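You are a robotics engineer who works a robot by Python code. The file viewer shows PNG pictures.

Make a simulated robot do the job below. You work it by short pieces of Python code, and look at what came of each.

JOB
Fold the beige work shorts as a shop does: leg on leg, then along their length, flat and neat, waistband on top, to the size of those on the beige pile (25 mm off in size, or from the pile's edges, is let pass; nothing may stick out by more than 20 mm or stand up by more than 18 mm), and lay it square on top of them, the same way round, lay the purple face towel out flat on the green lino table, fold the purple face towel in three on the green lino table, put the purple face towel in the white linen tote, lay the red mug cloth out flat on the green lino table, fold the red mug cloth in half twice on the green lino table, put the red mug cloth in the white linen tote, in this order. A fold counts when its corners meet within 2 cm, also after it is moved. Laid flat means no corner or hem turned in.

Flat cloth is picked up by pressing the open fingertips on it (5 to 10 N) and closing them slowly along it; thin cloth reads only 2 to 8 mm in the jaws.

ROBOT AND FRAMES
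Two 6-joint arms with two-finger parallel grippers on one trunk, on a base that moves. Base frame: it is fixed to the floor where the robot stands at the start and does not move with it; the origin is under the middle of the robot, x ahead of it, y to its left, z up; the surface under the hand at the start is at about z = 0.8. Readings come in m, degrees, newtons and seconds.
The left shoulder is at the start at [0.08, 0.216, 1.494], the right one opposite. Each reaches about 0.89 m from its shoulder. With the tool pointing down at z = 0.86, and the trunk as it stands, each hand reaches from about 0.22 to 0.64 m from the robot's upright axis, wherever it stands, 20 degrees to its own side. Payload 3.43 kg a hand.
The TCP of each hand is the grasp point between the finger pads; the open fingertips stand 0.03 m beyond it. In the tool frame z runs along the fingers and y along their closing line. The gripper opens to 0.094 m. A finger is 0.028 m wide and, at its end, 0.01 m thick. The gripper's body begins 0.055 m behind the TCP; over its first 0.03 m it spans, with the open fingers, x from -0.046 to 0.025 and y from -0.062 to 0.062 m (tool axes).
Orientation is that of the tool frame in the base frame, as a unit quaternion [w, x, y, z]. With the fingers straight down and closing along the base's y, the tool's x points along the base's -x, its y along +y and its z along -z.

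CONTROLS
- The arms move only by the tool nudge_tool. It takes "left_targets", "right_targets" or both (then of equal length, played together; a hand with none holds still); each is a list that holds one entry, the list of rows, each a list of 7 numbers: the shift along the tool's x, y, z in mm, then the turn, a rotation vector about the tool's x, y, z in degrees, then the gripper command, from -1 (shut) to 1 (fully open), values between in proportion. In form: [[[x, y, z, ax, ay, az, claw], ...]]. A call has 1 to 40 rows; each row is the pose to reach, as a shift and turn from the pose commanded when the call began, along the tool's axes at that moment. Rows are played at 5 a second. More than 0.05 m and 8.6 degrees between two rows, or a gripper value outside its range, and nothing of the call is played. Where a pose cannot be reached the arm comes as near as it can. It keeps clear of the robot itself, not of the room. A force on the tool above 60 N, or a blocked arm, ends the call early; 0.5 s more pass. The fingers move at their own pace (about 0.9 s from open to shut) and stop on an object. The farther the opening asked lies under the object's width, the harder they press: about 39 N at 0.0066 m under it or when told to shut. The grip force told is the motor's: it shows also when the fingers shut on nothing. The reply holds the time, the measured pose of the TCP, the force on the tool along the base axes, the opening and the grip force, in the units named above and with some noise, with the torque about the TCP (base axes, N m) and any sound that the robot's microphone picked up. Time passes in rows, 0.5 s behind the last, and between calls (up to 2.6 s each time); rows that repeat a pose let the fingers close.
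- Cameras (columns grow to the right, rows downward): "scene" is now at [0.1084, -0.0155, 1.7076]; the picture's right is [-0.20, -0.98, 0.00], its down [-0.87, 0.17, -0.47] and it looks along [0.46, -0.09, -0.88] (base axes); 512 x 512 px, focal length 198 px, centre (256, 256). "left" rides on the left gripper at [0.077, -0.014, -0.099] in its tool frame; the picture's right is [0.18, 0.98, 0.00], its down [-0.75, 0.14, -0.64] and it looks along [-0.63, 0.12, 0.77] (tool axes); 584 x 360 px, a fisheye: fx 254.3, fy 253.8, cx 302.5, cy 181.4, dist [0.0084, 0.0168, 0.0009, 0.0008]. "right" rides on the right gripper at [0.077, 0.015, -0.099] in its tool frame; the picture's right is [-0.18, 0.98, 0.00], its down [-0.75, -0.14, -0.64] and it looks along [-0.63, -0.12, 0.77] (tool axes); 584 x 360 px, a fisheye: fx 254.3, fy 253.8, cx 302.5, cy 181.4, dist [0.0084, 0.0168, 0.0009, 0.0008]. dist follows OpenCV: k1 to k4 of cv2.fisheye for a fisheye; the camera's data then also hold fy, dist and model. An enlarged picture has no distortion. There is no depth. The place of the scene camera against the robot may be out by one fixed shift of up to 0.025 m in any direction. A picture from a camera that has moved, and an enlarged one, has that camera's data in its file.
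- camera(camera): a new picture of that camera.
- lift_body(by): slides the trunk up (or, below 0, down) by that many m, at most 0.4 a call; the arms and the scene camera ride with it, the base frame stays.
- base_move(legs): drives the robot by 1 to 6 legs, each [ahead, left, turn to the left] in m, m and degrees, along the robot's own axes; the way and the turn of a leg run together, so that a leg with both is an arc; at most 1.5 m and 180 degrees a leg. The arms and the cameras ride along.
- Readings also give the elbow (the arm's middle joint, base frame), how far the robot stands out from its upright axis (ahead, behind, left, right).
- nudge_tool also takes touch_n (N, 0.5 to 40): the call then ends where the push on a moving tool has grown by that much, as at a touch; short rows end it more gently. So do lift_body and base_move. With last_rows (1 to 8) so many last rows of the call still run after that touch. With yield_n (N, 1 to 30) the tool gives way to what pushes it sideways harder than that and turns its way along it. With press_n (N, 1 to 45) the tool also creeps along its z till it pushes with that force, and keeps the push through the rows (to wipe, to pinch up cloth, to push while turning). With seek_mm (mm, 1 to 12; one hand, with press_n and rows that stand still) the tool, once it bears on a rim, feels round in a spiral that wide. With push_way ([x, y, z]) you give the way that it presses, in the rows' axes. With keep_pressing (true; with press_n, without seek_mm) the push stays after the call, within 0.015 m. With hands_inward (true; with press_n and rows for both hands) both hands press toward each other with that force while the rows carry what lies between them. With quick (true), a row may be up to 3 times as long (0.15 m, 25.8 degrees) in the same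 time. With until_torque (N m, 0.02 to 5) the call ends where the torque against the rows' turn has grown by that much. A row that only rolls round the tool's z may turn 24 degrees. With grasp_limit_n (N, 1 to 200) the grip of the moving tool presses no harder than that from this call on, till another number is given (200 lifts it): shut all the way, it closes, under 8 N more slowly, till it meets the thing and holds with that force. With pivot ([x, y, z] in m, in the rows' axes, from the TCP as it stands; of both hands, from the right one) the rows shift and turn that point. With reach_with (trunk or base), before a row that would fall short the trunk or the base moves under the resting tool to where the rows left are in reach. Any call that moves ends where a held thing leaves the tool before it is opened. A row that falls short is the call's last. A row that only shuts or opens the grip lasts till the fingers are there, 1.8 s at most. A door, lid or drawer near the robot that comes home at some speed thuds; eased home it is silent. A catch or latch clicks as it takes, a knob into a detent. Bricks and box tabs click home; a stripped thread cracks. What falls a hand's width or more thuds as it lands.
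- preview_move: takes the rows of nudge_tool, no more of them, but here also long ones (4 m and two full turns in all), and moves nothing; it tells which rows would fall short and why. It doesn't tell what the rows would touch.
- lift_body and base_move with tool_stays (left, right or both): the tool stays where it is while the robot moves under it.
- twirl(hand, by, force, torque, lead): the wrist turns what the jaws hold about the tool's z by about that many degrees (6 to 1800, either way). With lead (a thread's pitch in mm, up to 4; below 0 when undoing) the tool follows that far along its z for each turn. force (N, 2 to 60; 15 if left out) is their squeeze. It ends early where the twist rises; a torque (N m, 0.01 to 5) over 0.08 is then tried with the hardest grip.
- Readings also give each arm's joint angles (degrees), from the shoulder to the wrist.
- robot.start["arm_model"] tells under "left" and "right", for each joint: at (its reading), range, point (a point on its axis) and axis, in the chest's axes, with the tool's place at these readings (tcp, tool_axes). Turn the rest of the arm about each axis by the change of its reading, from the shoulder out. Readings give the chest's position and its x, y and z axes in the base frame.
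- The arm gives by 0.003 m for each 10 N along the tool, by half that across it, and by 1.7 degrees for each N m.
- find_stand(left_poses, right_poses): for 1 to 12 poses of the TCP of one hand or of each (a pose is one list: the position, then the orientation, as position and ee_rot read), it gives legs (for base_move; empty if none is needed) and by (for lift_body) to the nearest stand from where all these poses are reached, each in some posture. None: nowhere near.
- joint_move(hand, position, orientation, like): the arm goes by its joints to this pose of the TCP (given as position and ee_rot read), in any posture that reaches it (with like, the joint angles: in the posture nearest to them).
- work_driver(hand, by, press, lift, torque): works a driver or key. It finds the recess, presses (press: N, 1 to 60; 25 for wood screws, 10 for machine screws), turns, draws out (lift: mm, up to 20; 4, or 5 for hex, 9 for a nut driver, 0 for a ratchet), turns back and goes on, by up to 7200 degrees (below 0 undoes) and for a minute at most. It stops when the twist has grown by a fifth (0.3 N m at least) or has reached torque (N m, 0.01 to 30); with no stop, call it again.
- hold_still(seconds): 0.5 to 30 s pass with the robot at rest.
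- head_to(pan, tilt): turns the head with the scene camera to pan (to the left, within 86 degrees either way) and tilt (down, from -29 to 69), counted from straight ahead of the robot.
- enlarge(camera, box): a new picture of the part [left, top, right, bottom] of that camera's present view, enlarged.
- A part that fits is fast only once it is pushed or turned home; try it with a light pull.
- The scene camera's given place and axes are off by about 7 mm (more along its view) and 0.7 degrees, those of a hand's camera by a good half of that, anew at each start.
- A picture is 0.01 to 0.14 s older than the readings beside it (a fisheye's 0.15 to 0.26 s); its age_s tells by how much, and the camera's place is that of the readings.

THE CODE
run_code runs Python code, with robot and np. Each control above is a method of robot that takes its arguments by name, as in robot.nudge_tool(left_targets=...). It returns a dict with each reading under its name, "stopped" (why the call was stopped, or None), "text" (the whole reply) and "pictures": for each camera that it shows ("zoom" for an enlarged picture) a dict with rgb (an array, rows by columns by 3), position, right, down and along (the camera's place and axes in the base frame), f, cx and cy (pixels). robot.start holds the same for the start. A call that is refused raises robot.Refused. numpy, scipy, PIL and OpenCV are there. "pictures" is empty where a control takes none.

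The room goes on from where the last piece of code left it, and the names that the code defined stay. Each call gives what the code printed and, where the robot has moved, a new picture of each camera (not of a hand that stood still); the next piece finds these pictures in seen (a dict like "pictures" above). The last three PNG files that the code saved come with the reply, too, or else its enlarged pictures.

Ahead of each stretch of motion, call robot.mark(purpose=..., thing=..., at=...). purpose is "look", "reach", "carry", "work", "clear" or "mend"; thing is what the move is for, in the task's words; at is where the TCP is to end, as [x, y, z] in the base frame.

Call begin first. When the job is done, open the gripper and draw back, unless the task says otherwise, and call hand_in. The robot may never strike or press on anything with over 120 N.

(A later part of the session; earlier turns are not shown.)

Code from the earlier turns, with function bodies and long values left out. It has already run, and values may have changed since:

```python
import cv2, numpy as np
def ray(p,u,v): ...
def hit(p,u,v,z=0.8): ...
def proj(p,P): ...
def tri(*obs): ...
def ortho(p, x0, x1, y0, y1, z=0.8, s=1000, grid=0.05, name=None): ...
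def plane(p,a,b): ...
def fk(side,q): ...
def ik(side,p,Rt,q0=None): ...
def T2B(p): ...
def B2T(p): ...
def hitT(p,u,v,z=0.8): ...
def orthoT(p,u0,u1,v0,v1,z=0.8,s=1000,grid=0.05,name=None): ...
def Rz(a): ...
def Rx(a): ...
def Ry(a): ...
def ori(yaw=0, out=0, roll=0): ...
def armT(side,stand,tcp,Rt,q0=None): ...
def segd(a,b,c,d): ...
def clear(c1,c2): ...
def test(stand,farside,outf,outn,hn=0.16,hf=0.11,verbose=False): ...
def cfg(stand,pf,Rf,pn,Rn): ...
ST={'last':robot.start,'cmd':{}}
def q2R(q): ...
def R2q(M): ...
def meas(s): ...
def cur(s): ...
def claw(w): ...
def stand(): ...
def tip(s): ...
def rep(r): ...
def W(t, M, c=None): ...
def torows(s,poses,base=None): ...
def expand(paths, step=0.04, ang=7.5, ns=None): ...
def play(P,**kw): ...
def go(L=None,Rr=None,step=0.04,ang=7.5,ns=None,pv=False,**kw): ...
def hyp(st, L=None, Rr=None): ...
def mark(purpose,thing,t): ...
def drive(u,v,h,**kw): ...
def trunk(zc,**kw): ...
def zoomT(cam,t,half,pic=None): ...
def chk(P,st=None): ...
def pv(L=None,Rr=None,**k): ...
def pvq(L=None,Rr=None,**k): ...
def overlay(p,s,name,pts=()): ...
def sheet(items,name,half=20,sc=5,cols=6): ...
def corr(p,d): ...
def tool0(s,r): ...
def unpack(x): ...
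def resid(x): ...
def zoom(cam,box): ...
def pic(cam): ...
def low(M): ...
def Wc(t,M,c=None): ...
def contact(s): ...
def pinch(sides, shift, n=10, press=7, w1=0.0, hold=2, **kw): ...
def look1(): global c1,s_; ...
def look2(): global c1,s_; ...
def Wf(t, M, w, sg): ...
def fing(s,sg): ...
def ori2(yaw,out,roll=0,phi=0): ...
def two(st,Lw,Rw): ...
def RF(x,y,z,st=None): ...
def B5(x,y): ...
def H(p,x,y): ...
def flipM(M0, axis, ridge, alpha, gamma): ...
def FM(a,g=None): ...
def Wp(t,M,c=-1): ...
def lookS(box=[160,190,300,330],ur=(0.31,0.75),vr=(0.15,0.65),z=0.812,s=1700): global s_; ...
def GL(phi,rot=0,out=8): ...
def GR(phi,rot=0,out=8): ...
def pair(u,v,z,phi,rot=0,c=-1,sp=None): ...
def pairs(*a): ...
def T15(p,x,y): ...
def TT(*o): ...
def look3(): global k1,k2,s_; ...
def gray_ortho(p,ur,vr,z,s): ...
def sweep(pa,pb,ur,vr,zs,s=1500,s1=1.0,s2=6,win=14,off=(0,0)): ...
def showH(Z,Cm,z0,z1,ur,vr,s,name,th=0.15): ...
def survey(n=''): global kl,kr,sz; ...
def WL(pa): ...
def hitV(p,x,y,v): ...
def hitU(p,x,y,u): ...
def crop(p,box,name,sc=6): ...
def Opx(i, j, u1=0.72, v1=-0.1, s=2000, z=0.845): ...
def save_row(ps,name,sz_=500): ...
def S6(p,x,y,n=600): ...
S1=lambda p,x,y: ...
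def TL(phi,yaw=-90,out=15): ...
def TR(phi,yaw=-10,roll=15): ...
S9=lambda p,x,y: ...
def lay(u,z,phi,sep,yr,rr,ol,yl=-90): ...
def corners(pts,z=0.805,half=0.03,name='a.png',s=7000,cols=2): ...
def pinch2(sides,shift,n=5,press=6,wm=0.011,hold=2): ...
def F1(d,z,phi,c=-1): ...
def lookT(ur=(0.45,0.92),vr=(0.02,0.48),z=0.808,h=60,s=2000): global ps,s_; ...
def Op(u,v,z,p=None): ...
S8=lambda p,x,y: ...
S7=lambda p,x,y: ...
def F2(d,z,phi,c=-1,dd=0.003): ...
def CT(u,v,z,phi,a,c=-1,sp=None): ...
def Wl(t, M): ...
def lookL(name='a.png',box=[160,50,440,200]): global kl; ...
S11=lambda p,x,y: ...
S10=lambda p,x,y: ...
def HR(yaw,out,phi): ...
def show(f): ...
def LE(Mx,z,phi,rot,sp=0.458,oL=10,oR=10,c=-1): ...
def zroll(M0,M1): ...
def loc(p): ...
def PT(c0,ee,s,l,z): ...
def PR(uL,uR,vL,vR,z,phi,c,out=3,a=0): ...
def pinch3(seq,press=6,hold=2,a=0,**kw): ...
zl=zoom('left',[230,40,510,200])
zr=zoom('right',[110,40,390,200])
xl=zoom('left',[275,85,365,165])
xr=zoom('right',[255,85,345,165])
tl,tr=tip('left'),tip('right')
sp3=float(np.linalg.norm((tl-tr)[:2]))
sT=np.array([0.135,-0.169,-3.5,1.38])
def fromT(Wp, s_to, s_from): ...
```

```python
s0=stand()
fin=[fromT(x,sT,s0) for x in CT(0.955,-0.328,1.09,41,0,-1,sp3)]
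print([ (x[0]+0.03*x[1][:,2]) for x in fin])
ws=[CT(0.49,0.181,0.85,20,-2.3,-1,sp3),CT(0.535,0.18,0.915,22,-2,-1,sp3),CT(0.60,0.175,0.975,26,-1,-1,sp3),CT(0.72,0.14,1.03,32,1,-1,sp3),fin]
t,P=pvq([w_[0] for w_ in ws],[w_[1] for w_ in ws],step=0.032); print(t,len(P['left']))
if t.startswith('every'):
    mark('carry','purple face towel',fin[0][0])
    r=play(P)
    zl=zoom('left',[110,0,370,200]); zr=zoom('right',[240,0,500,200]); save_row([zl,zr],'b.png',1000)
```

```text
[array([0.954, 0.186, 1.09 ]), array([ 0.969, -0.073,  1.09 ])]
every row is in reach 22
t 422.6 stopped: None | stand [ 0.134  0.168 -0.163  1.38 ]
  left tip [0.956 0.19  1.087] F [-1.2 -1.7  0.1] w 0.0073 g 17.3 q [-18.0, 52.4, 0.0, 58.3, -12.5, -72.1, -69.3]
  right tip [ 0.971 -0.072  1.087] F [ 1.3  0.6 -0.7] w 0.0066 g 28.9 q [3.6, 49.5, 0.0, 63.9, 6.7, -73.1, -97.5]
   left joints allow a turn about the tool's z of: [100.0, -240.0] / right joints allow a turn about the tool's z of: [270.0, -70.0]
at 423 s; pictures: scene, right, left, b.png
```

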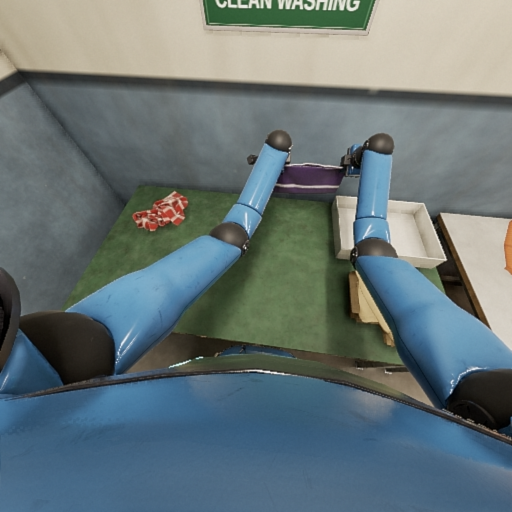

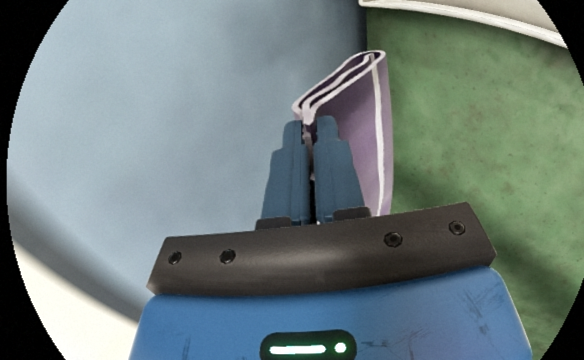

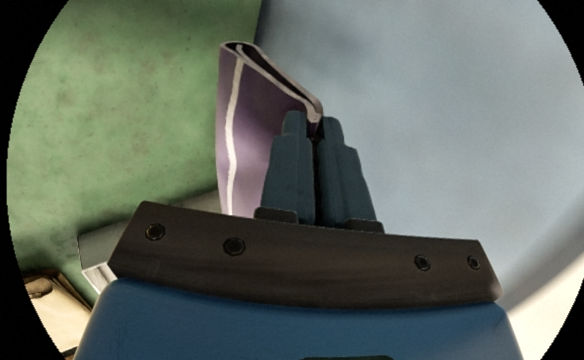

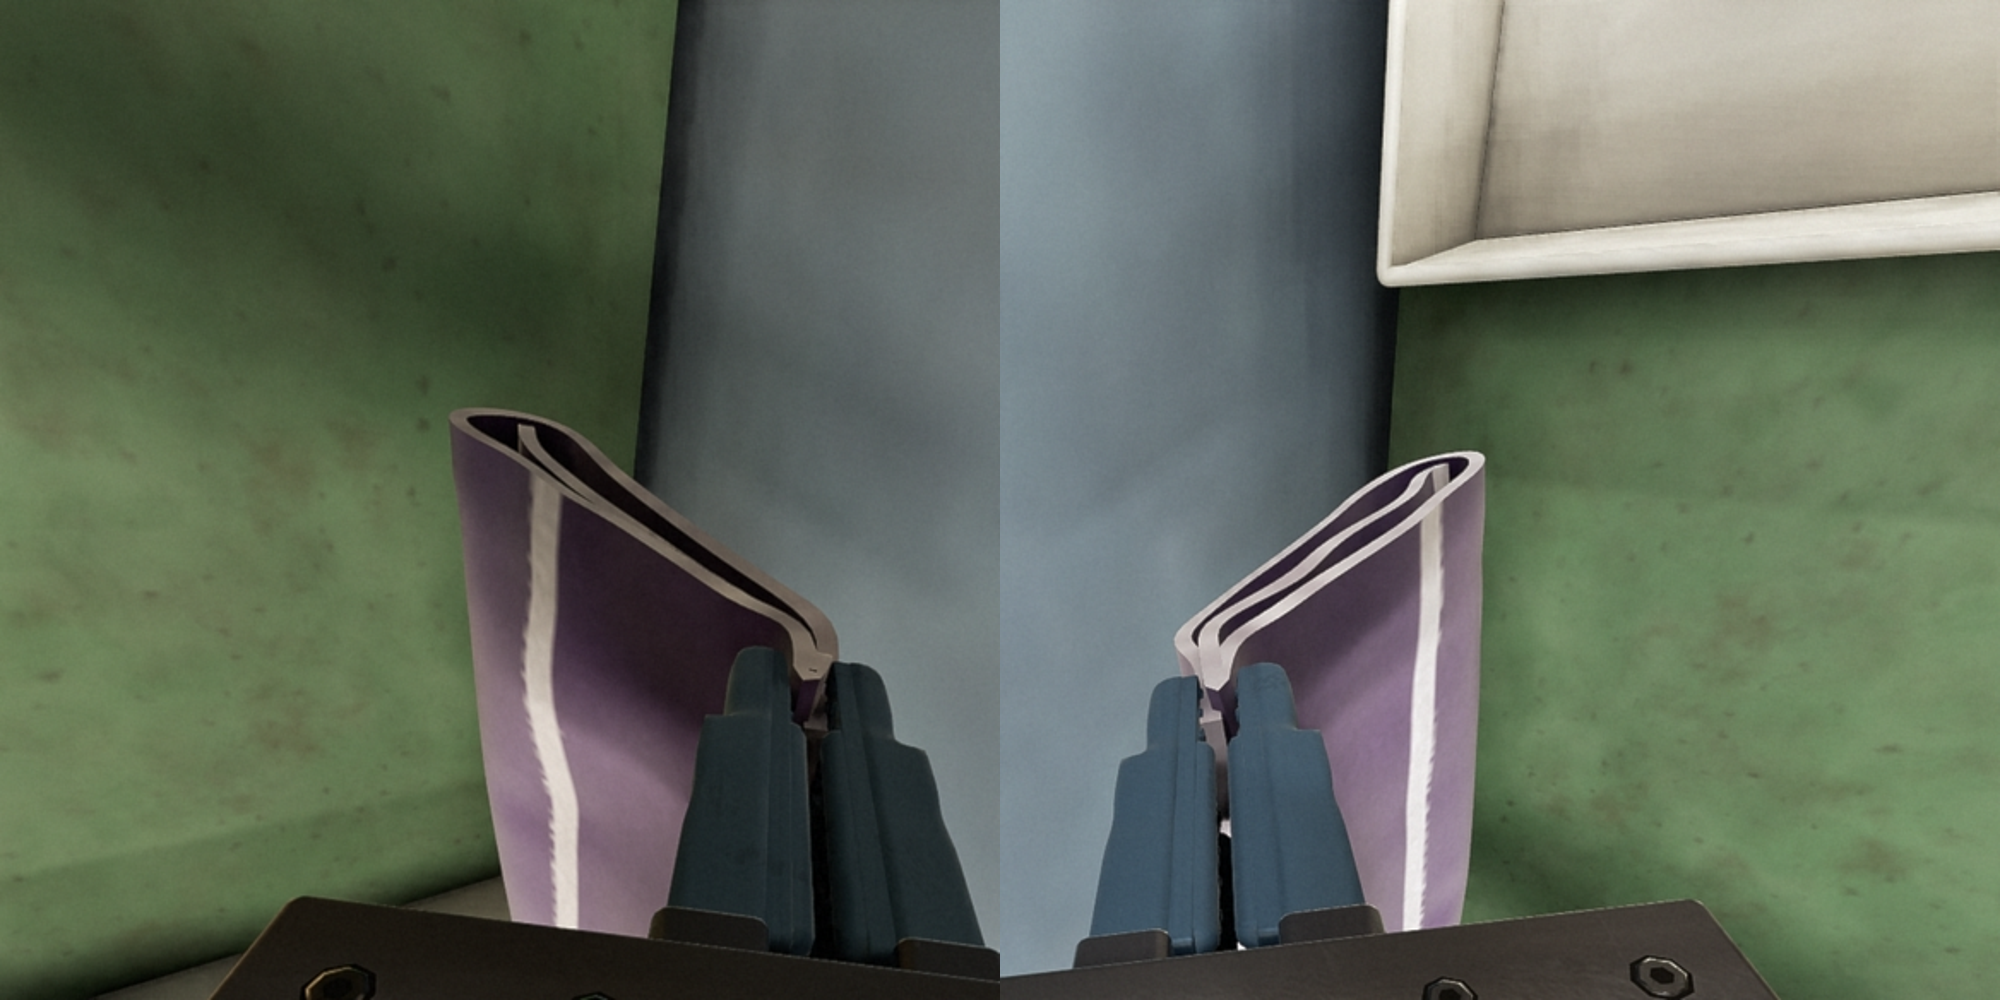

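```python
vl=tip('left')[1]+0.019; vr=tip('right')[1]-0.019
print('L hem',hitV(*S6(zl,527,427,1000),vl),'nose',hitV(*S6(zl,451,414,1000),vl),'R hem',hitV(*S6(zr,441,464,1000),vr),'nose',hitV(*S6(zr,484,456,1000),vr))
mark('carry','purple face towel',CT(0.955,-0.328,1.09,41,0,-1,sp3)[0][0])
r=drive(*sT[:3])
zl=zoom('left',[110,0,370,200]); zr=zoom('right',[240,0,500,200]); save_row([zl,zr],'b.png',1000)
```

```text
L hem [0.962 0.209 0.946] nose [0.942 0.209 0.94 ] R hem [ 0.978 -0.091  0.971] nose [ 0.97  -0.091  0.962]
t 425.8 stopped: None | stand [ 0.136 -0.167 -3.324  1.38 ]
  left tip [ 0.957 -0.19   1.086] F [-0.  -1.7 -2.2] w 0.0073 g 16.9 q [-18.1, 52.1, 0.0, 58.6, -12.7, -72.0, -69.2]
  right tip [ 0.957 -0.452  1.087] F [ 0.7  0.5 -0.2] w 0.0066 g 28.3 q [3.5, 49.4, 0.0, 64.1, 6.7, -73.2, -97.5]
at 426 s; pictures: scene, right, left, b.png
```

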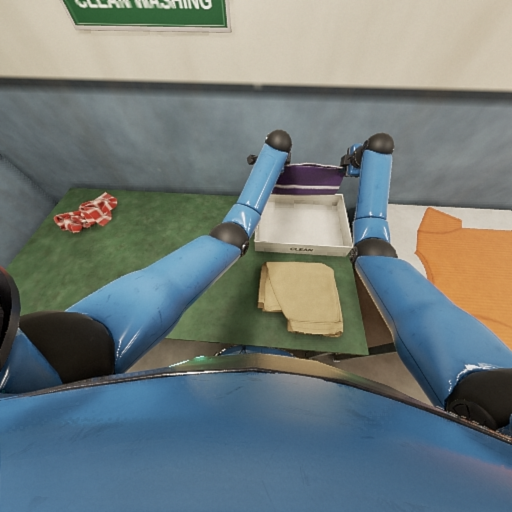

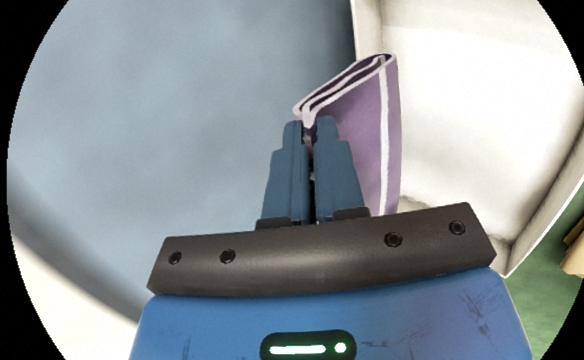

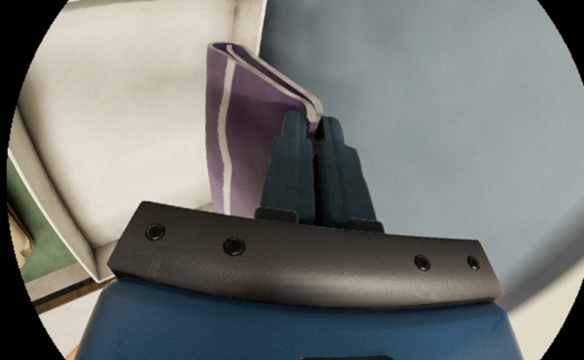

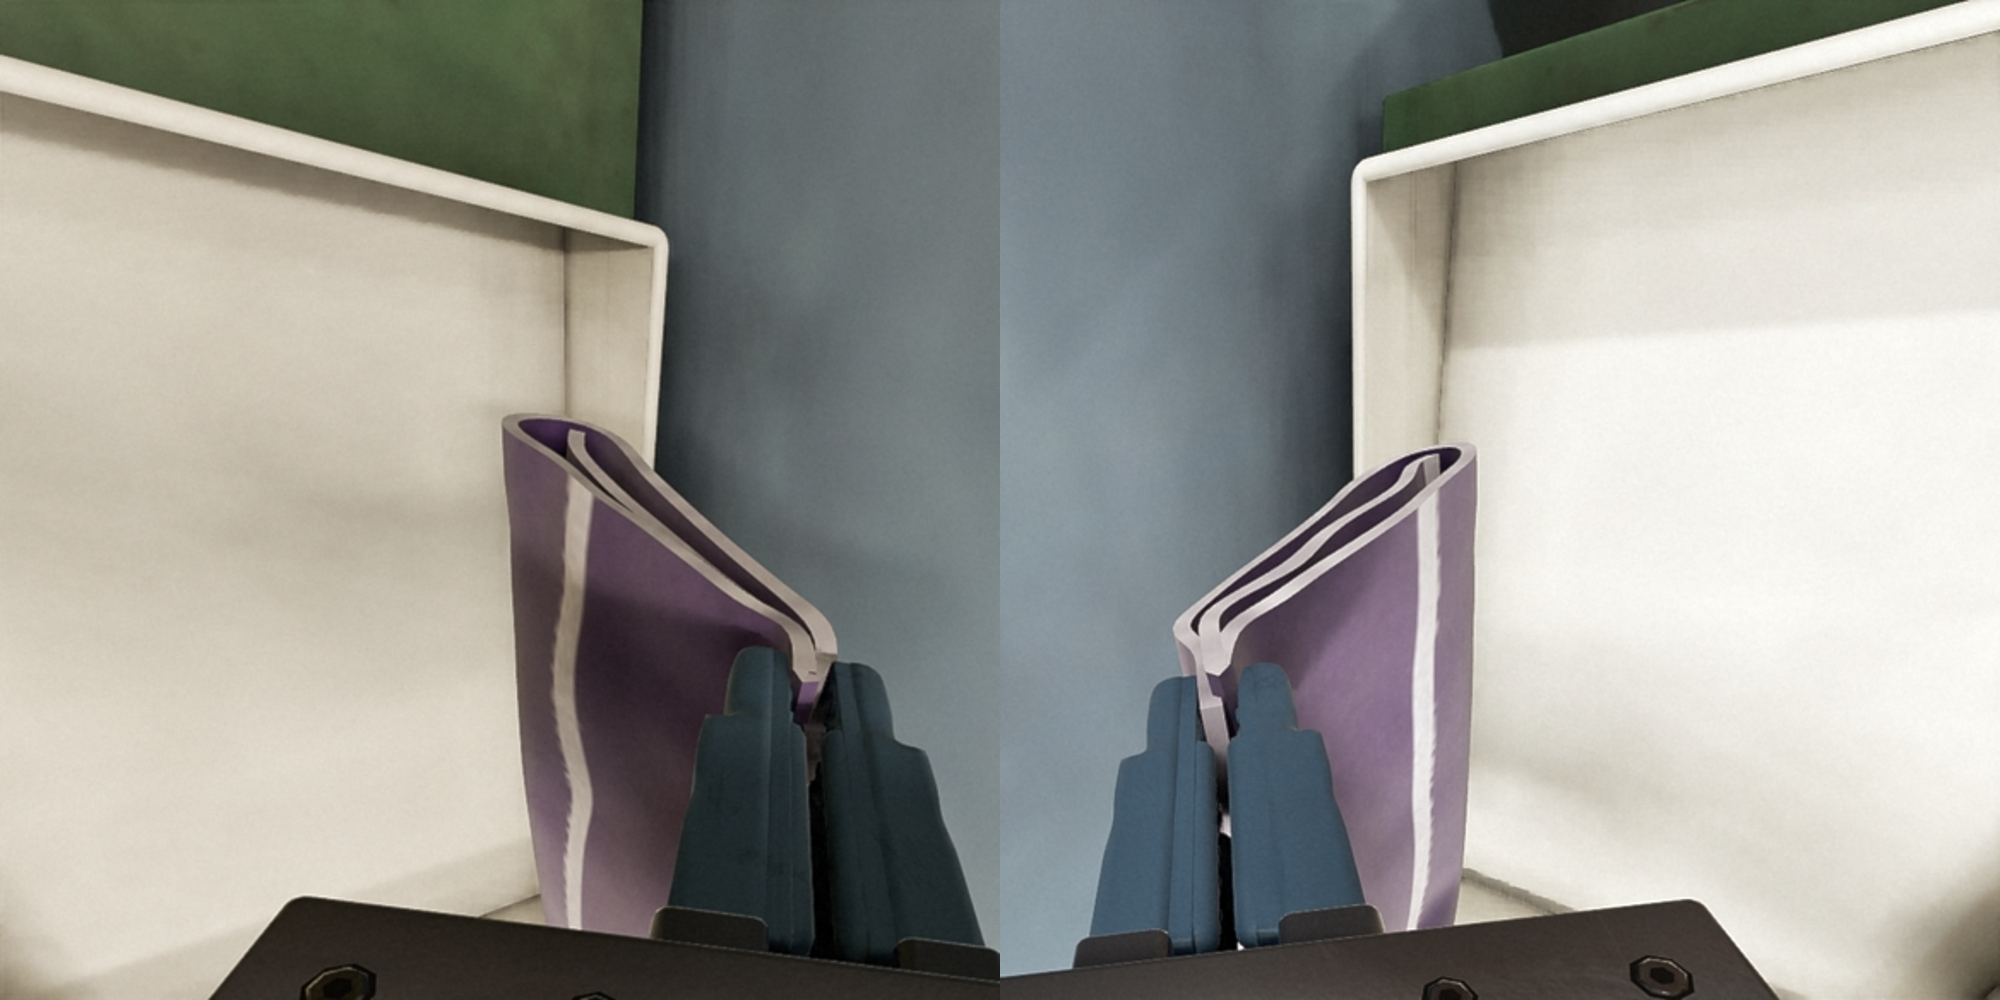

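```python
mark('carry','purple face towel',CT(0.852,-0.325,0.826,18,0,-1,sp3)[0][0])
r=trunk(1.272)
ws=[CT(u,-0.325,z,phi,0,-1,sp3) for u,z,phi in [(0.99,0.966,43),(0.965,0.945,40),(0.935,0.92,35),(0.90,0.884,29),(0.868,0.846,22),(0.852,0.826,18)]]
t,P=pvq([w_[0] for w_ in ws],[w_[1] for w_ in ws],step=0.022); print(t,len(P['left']))
if t.startswith('every'):
    r=play(P)
    zl=zoom('left',[250,30,490,190]); zr=zoom('right',[130,30,370,190]); save_row([zl,zr],'b.png',1000)
```

```text
t 428.4 stopped: None | stand [ 0.135 -0.17  -3.324  1.273]
  left tip [ 0.957 -0.192  0.979] F [-1.3 -1.7 -1.7] w 0.0073 g 17.5 q [-18.1, 52.0, 0.0, 58.8, -12.6, -72.0, -69.2]
  right tip [ 0.957 -0.455  0.979] F [ 1.7  1.5 -0.5] w 0.0066 g 28.6 q [3.6, 49.4, 0.0, 63.9, 6.7, -73.0, -97.6]
every row is in reach 14
t 431.9 stopped: None | stand [ 0.135 -0.17  -3.324  1.273]
  left tip [ 0.853 -0.196  0.826] F [-0.7  1.4  0.6] w 0.0069 g 17.2 q [-19.2, 43.9, 0.0, 54.9, -5.2, -81.3, -67.6]
  right tip [ 0.851 -0.455  0.826] F [ 1.6  1.1 -1. ] w 0.0066 g 29.0 q [3.8, 40.0, 0.0, 62.0, 4.1, -84.2, -97.3]
   left joints allow a turn about the tool's z of: [100.0, -240.0] / right joints allow a turn about the tool's z of: [270.0, -70.0]
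at 432 s; pictures: scene, right, left, b.png
```

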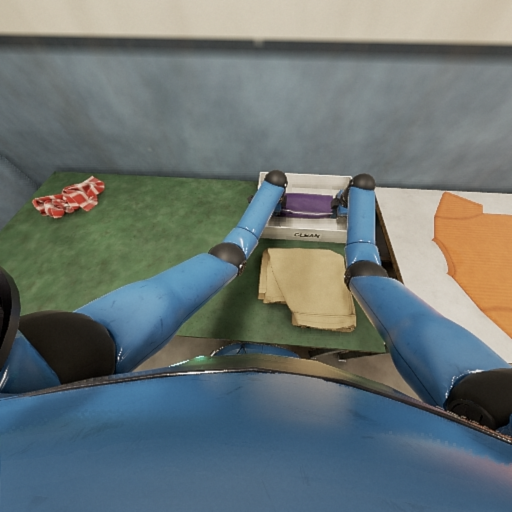

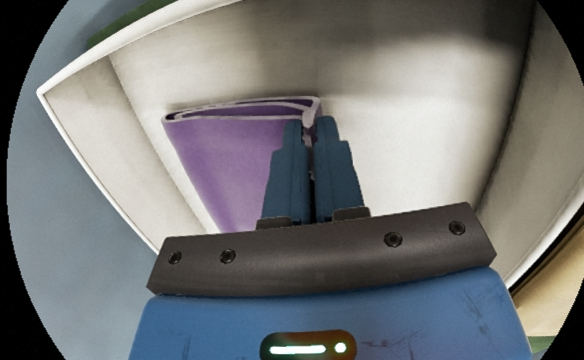

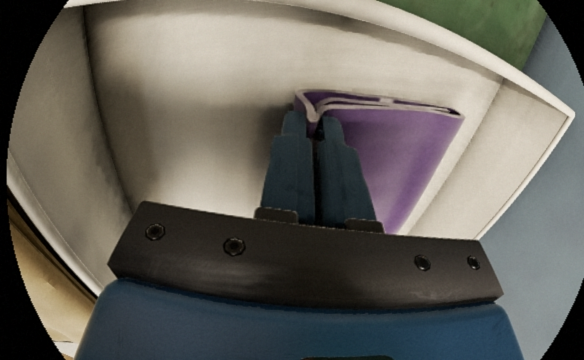

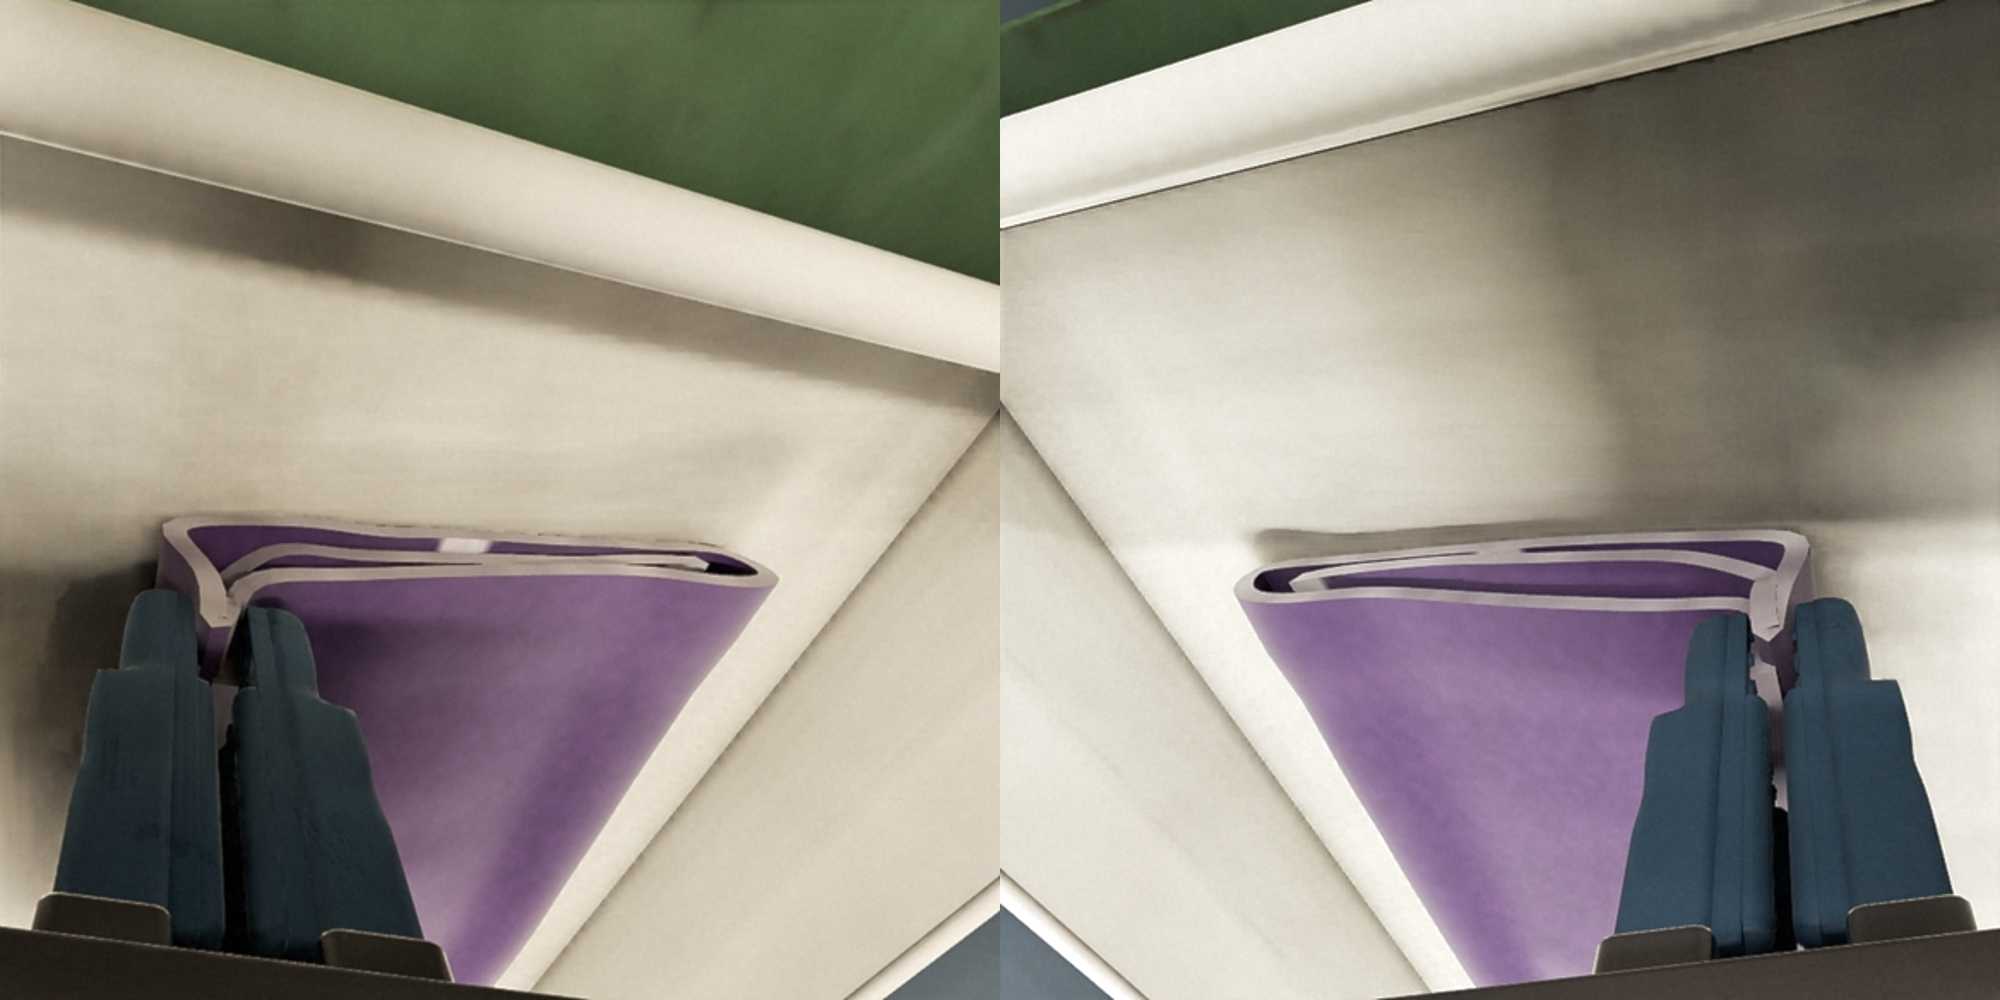

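```python
vl=tip('left')[1]+0.019; vr=tip('right')[1]-0.019
for z in (0.815,0.82):
  print('L hem',hitT(*S6(zl,708,562,1000),z),'nose',hitT(*S6(zl,778,579,1000),z),'R hem',hitT(*S6(zr,291,585,1000),z),'nose',hitT(*S6(zr,234,594,1000),z))
print('bulge',hitT(*S6(zl,163,525,1000),0.808),hitT(*S6(zr,807,540,1000),0.808),'nose',hitV(*S6(zl,215,628,1000),vl),hitV(*S6(zr,768,641,1000),vr))
yl=zoom('left',[415,85,485,145]); yr=zoom('right',[145,88,215,148]); xl=zoom('left',[275,80,355,160]); xr=zoom('right',[265,80,345,160])
save_row([yl,yr],'a.png',700); save_row([xl,xr],'b.png',800)
```

```text
L hem [ 0.972 -0.173  0.815] nose [ 0.998 -0.176  0.815] R hem [ 0.974 -0.468  0.815] nose [ 0.994 -0.466  0.815]
L hem [ 0.965 -0.171  0.82 ] nose [ 0.99  -0.174  0.82 ] R hem [ 0.967 -0.471  0.82 ] nose [ 0.987 -0.468  0.82 ]
bulge [ 0.847 -0.175  0.808] [ 0.849 -0.472  0.808] nose [ 0.846 -0.177  0.841] [ 0.844 -0.474  0.846]
at 432 s; pictures: a.png, b.png
```

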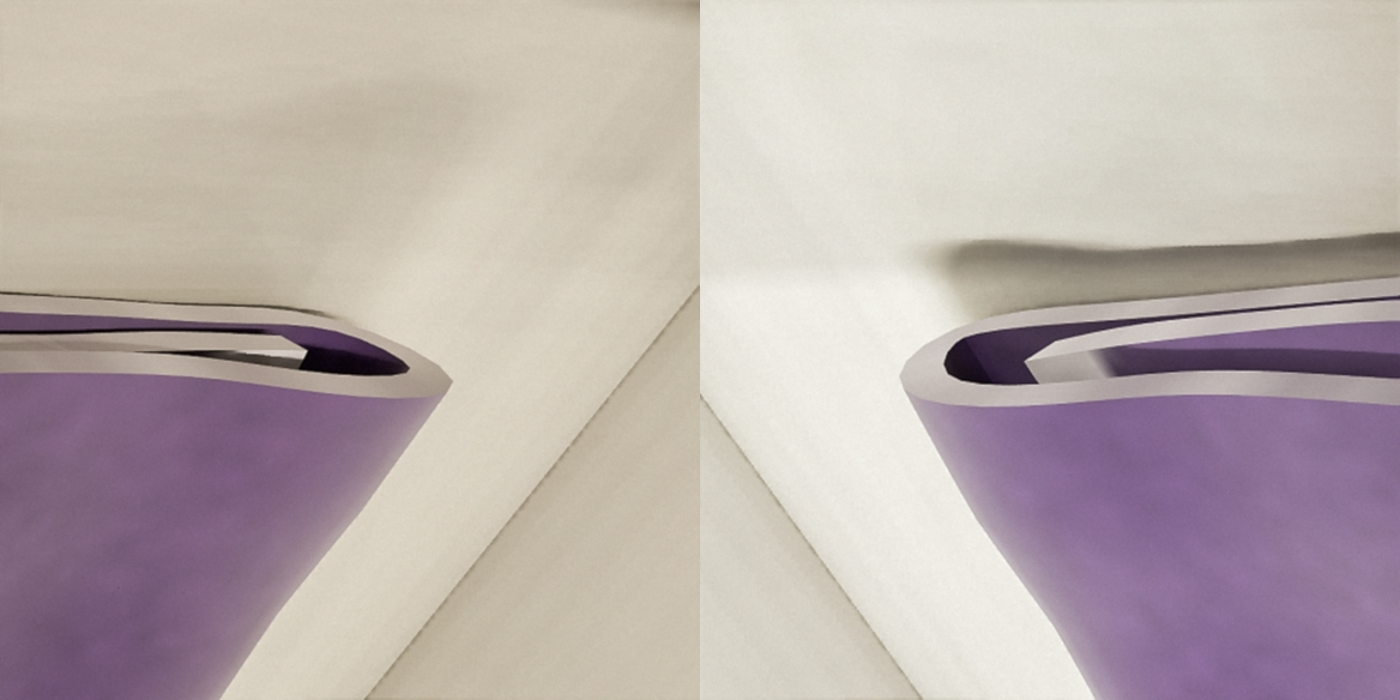

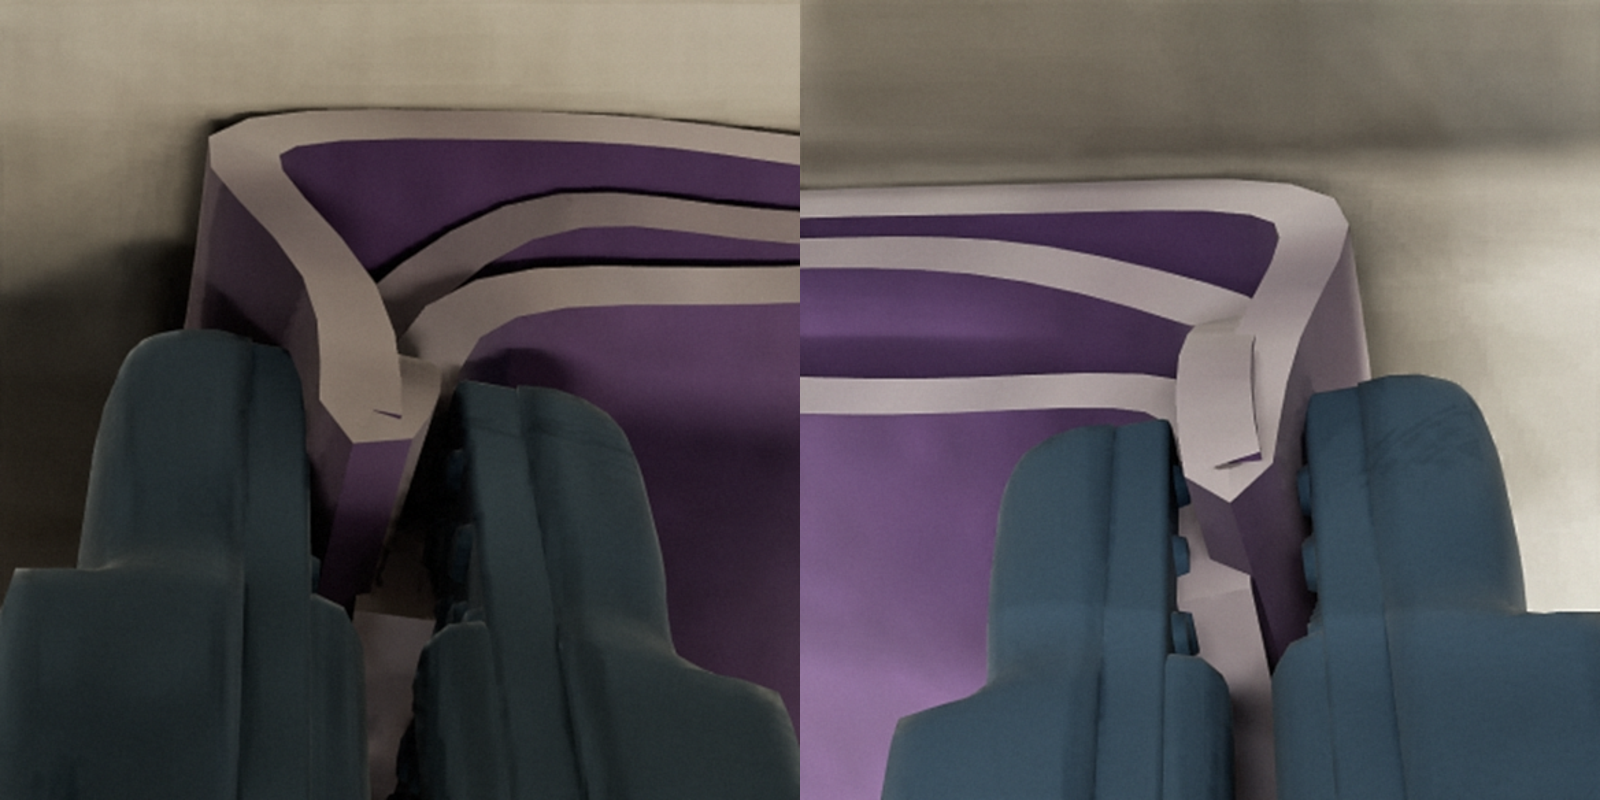

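```python
for v in (-0.172,-0.176): print('L',v,hitV(*S6(yl,308,352,700),v),hitV(*S6(yl,453,381,700),v),'bottom edge',hitV(*S6(yl,100,296,700),v))
for v in (-0.468,-0.473): print('R',v,hitV(*S6(yr,326,361,700),v),hitV(*S6(yr,200,380,700),v),'bottom edge',hitV(*S6(yr,600,288,700),v))
s=pic('scene'); za=zoom('scene',[272,180,352,235]); save_row([za],'a.png',1200)
print(np.degrees(2*np.arctan(292/yl['f'])),B2T(yl['position']),B2T(yr['position']))
```

```text
L -0.172 [ 0.967 -0.172  0.819] [ 0.983 -0.172  0.825] bottom edge [ 0.948 -0.172  0.808]
L -0.176 [ 0.98  -0.176  0.81 ] [ 0.998 -0.176  0.816] bottom edge [ 0.96  -0.176  0.798]
R -0.468 [ 0.975 -0.468  0.814] [ 0.99  -0.468  0.818] bottom edge [ 0.95  -0.468  0.799]
R -0.473 [ 0.962 -0.473  0.824] [ 0.976 -0.473  0.827] bottom edge [ 0.939 -0.473  0.81 ]
24.691750784320917 [ 0.8   -0.122  0.937] [ 0.802 -0.536  0.945]
at 432 s; pictures: a.png
```

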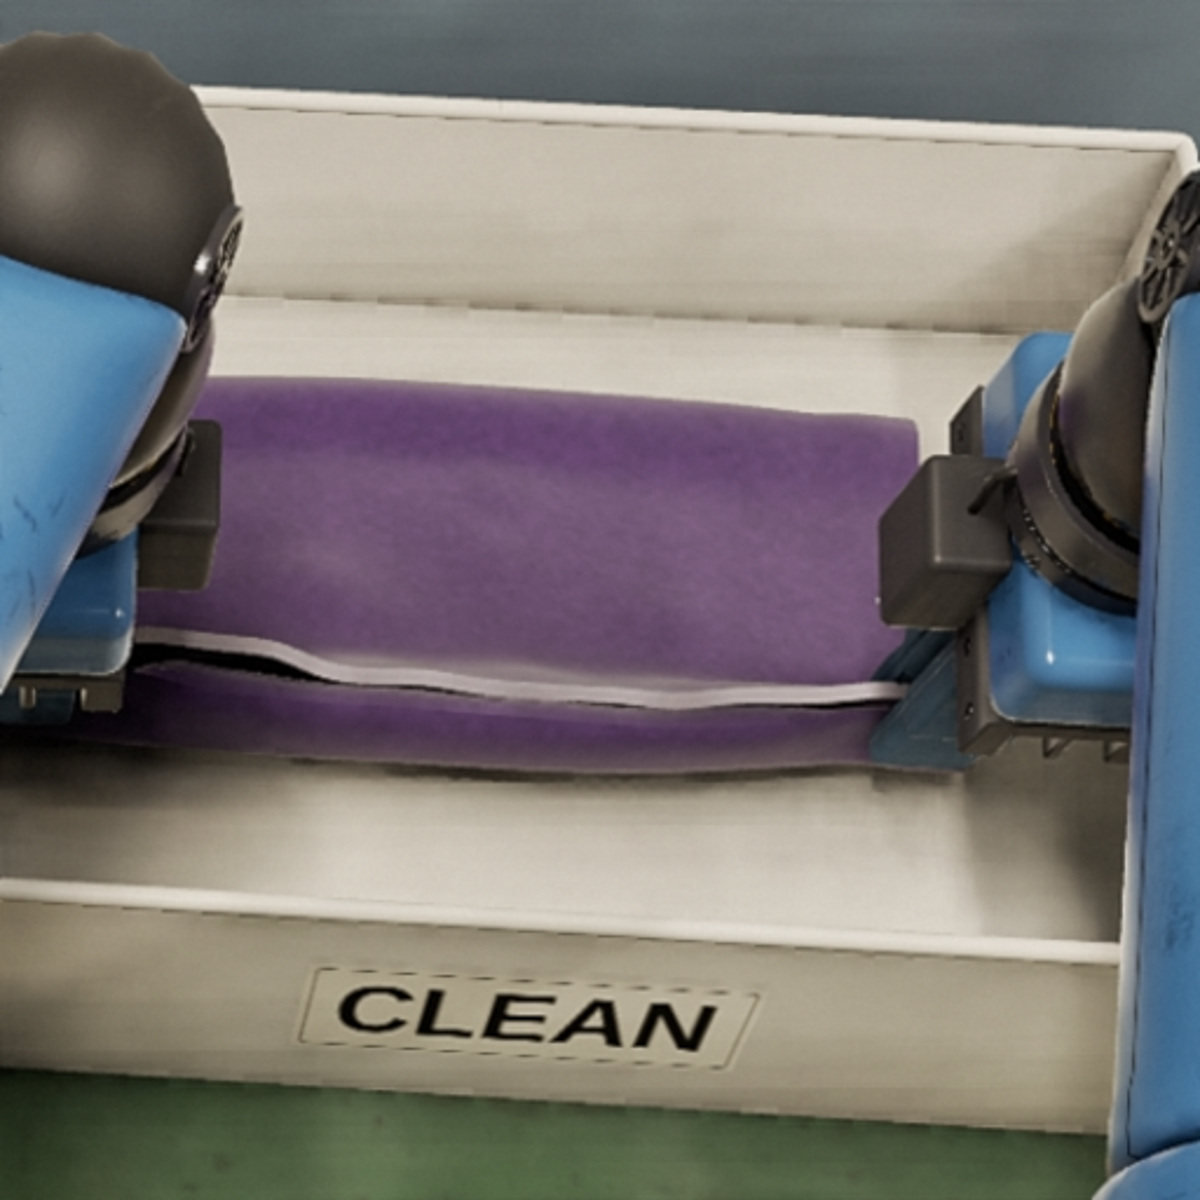

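```python
w=claw(0.04)
ws=[CT(0.836,-0.3255,0.826,9,0,w,sp3),CT(0.836,-0.3255,0.826,9,0,w,sp3),CT(0.814,-0.3255,0.826,7,0,w,sp3)]
t,P=pvq([w_[0] for w_ in ws],[w_[1] for w_ in ws],step=0.022,ns=[3,1,3]); print(t,len(P['left']))
if t.startswith('every'):
    mark('clear','purple face towel',ws[-1][0][0])
    r=play(P)
    zl=zoom('left',[270,40,520,190]); zr=zoom('right',[100,40,350,190]); save_row([zl,zr],'b.png',1000)
    s=pic('scene'); za=zoom('scene',[272,180,352,235]); save_row([za],'a.png',1000)
```

```text
every row is in reach 7
t 433.8 stopped: None | stand [ 0.135 -0.17  -3.324  1.273]
  left tip [ 0.815 -0.196  0.826] F [ 0.5 -0.   2.9] w 0.0396 g 0.0 q [-19.0, 45.1, 0.0, 54.3, -0.9, -91.8, -67.7]
  right tip [ 0.814 -0.455  0.825] F [0.6 0.  0.4] w 0.0399 g 0.1 q [3.9, 41.9, 0.0, 60.3, 2.9, -95.7, -96.9]
   left joints allow a turn about the tool's z of: [100.0, -240.0] / right joints allow a turn about the tool's z of: [270.0, -70.0]
at 434 s; pictures: scene, right, left, b.png, a.png
```

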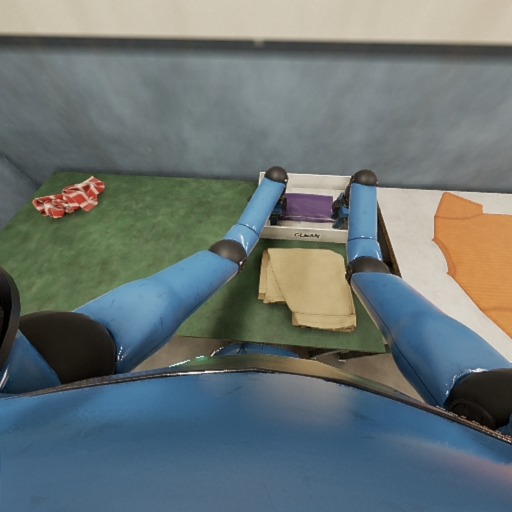

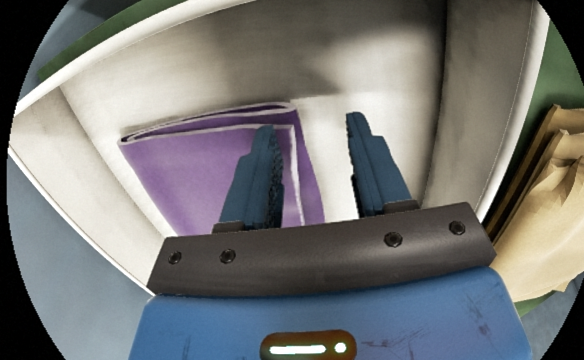

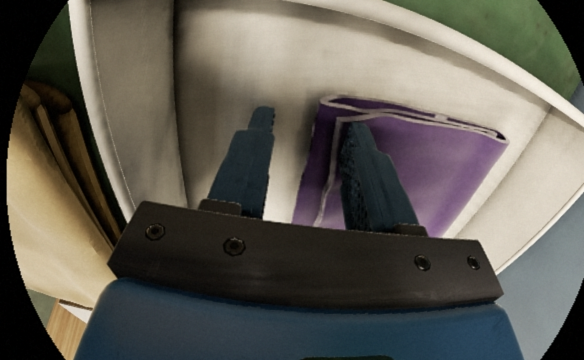

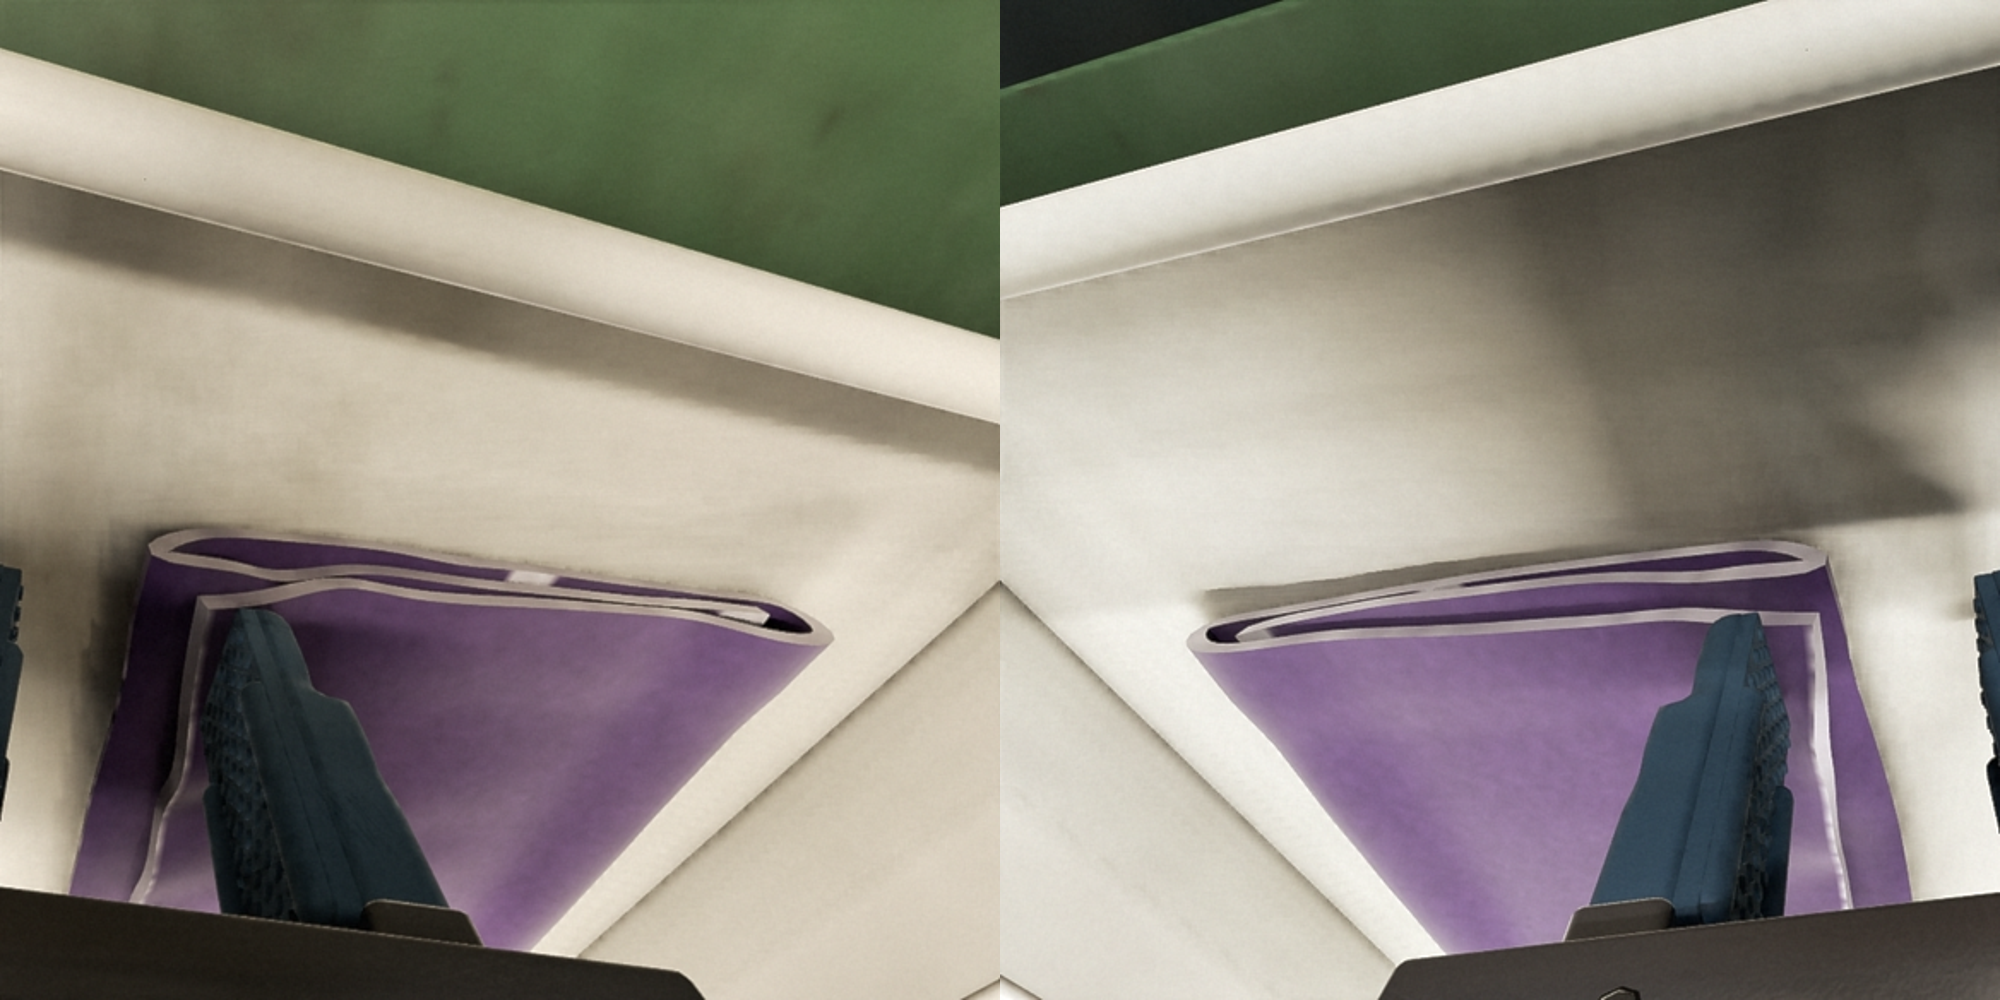

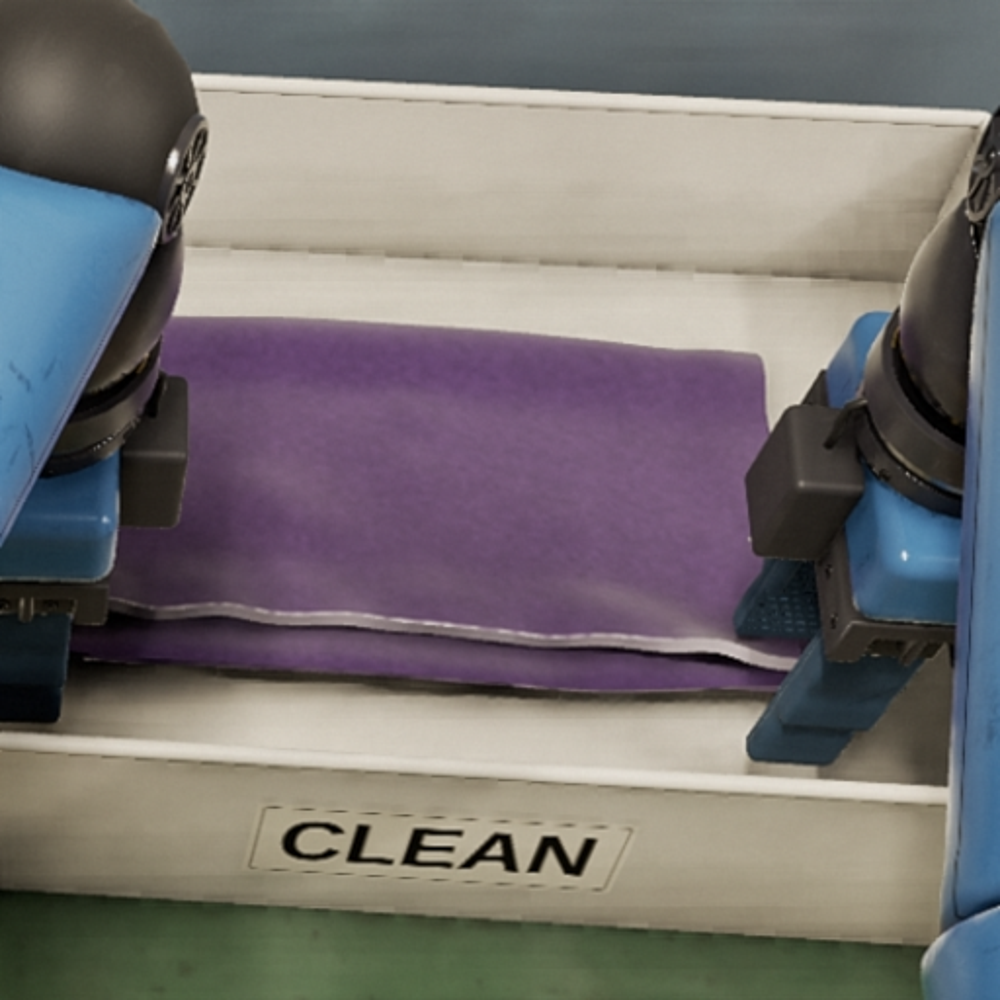

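```python
yl=zoom('left',[460,105,525,160]); yr=zoom('right',[105,105,170,160]); xl=zoom('left',[300,80,380,150]); xr=zoom('right',[235,80,315,150])
save_row([yl,yr],'a.png',700); save_row([xl,xr],'b.png',800)
for z in (0.824,0.829): print('top',z,hitT(*S6(zl,197,598,1000),z),hitT(*S6(zr,819,614,1000),z))
for z in (0.810,0.815): print('nose',z,hitT(*S6(zl,149,546,1000),z),hitT(*S6(zr,828,560,1000),z))
print('bottom edge',hitT(*S6(zl,230,530,1000),0.803),hitT(*S6(zl,700,590,1000),0.803),hitT(*S6(zr,740,540,1000),0.803),hitT(*S6(zr,310,598,1000),0.803))
print('far R',TT(S6(zr,187,640,1000),S6(za,763,354,1000)))
```

```text
top 0.824 [ 0.828 -0.182  0.824] [ 0.823 -0.465  0.824]
top 0.829 [ 0.827 -0.18   0.829] [ 0.822 -0.467  0.829]
nose 0.81 [ 0.82  -0.179  0.81 ] [ 0.822 -0.469  0.81 ]
nose 0.815 [ 0.819 -0.177  0.815] [ 0.821 -0.471  0.815]
bottom edge [ 0.839 -0.176  0.803] [ 0.963 -0.174  0.803] [ 0.842 -0.472  0.803] [ 0.956 -0.471  0.803]
far R (array([ 0.974, -0.474,  0.823]), [[-2.0, 0.4], [-0.4, 0.8]])
at 434 s; pictures: a.png, b.png
```

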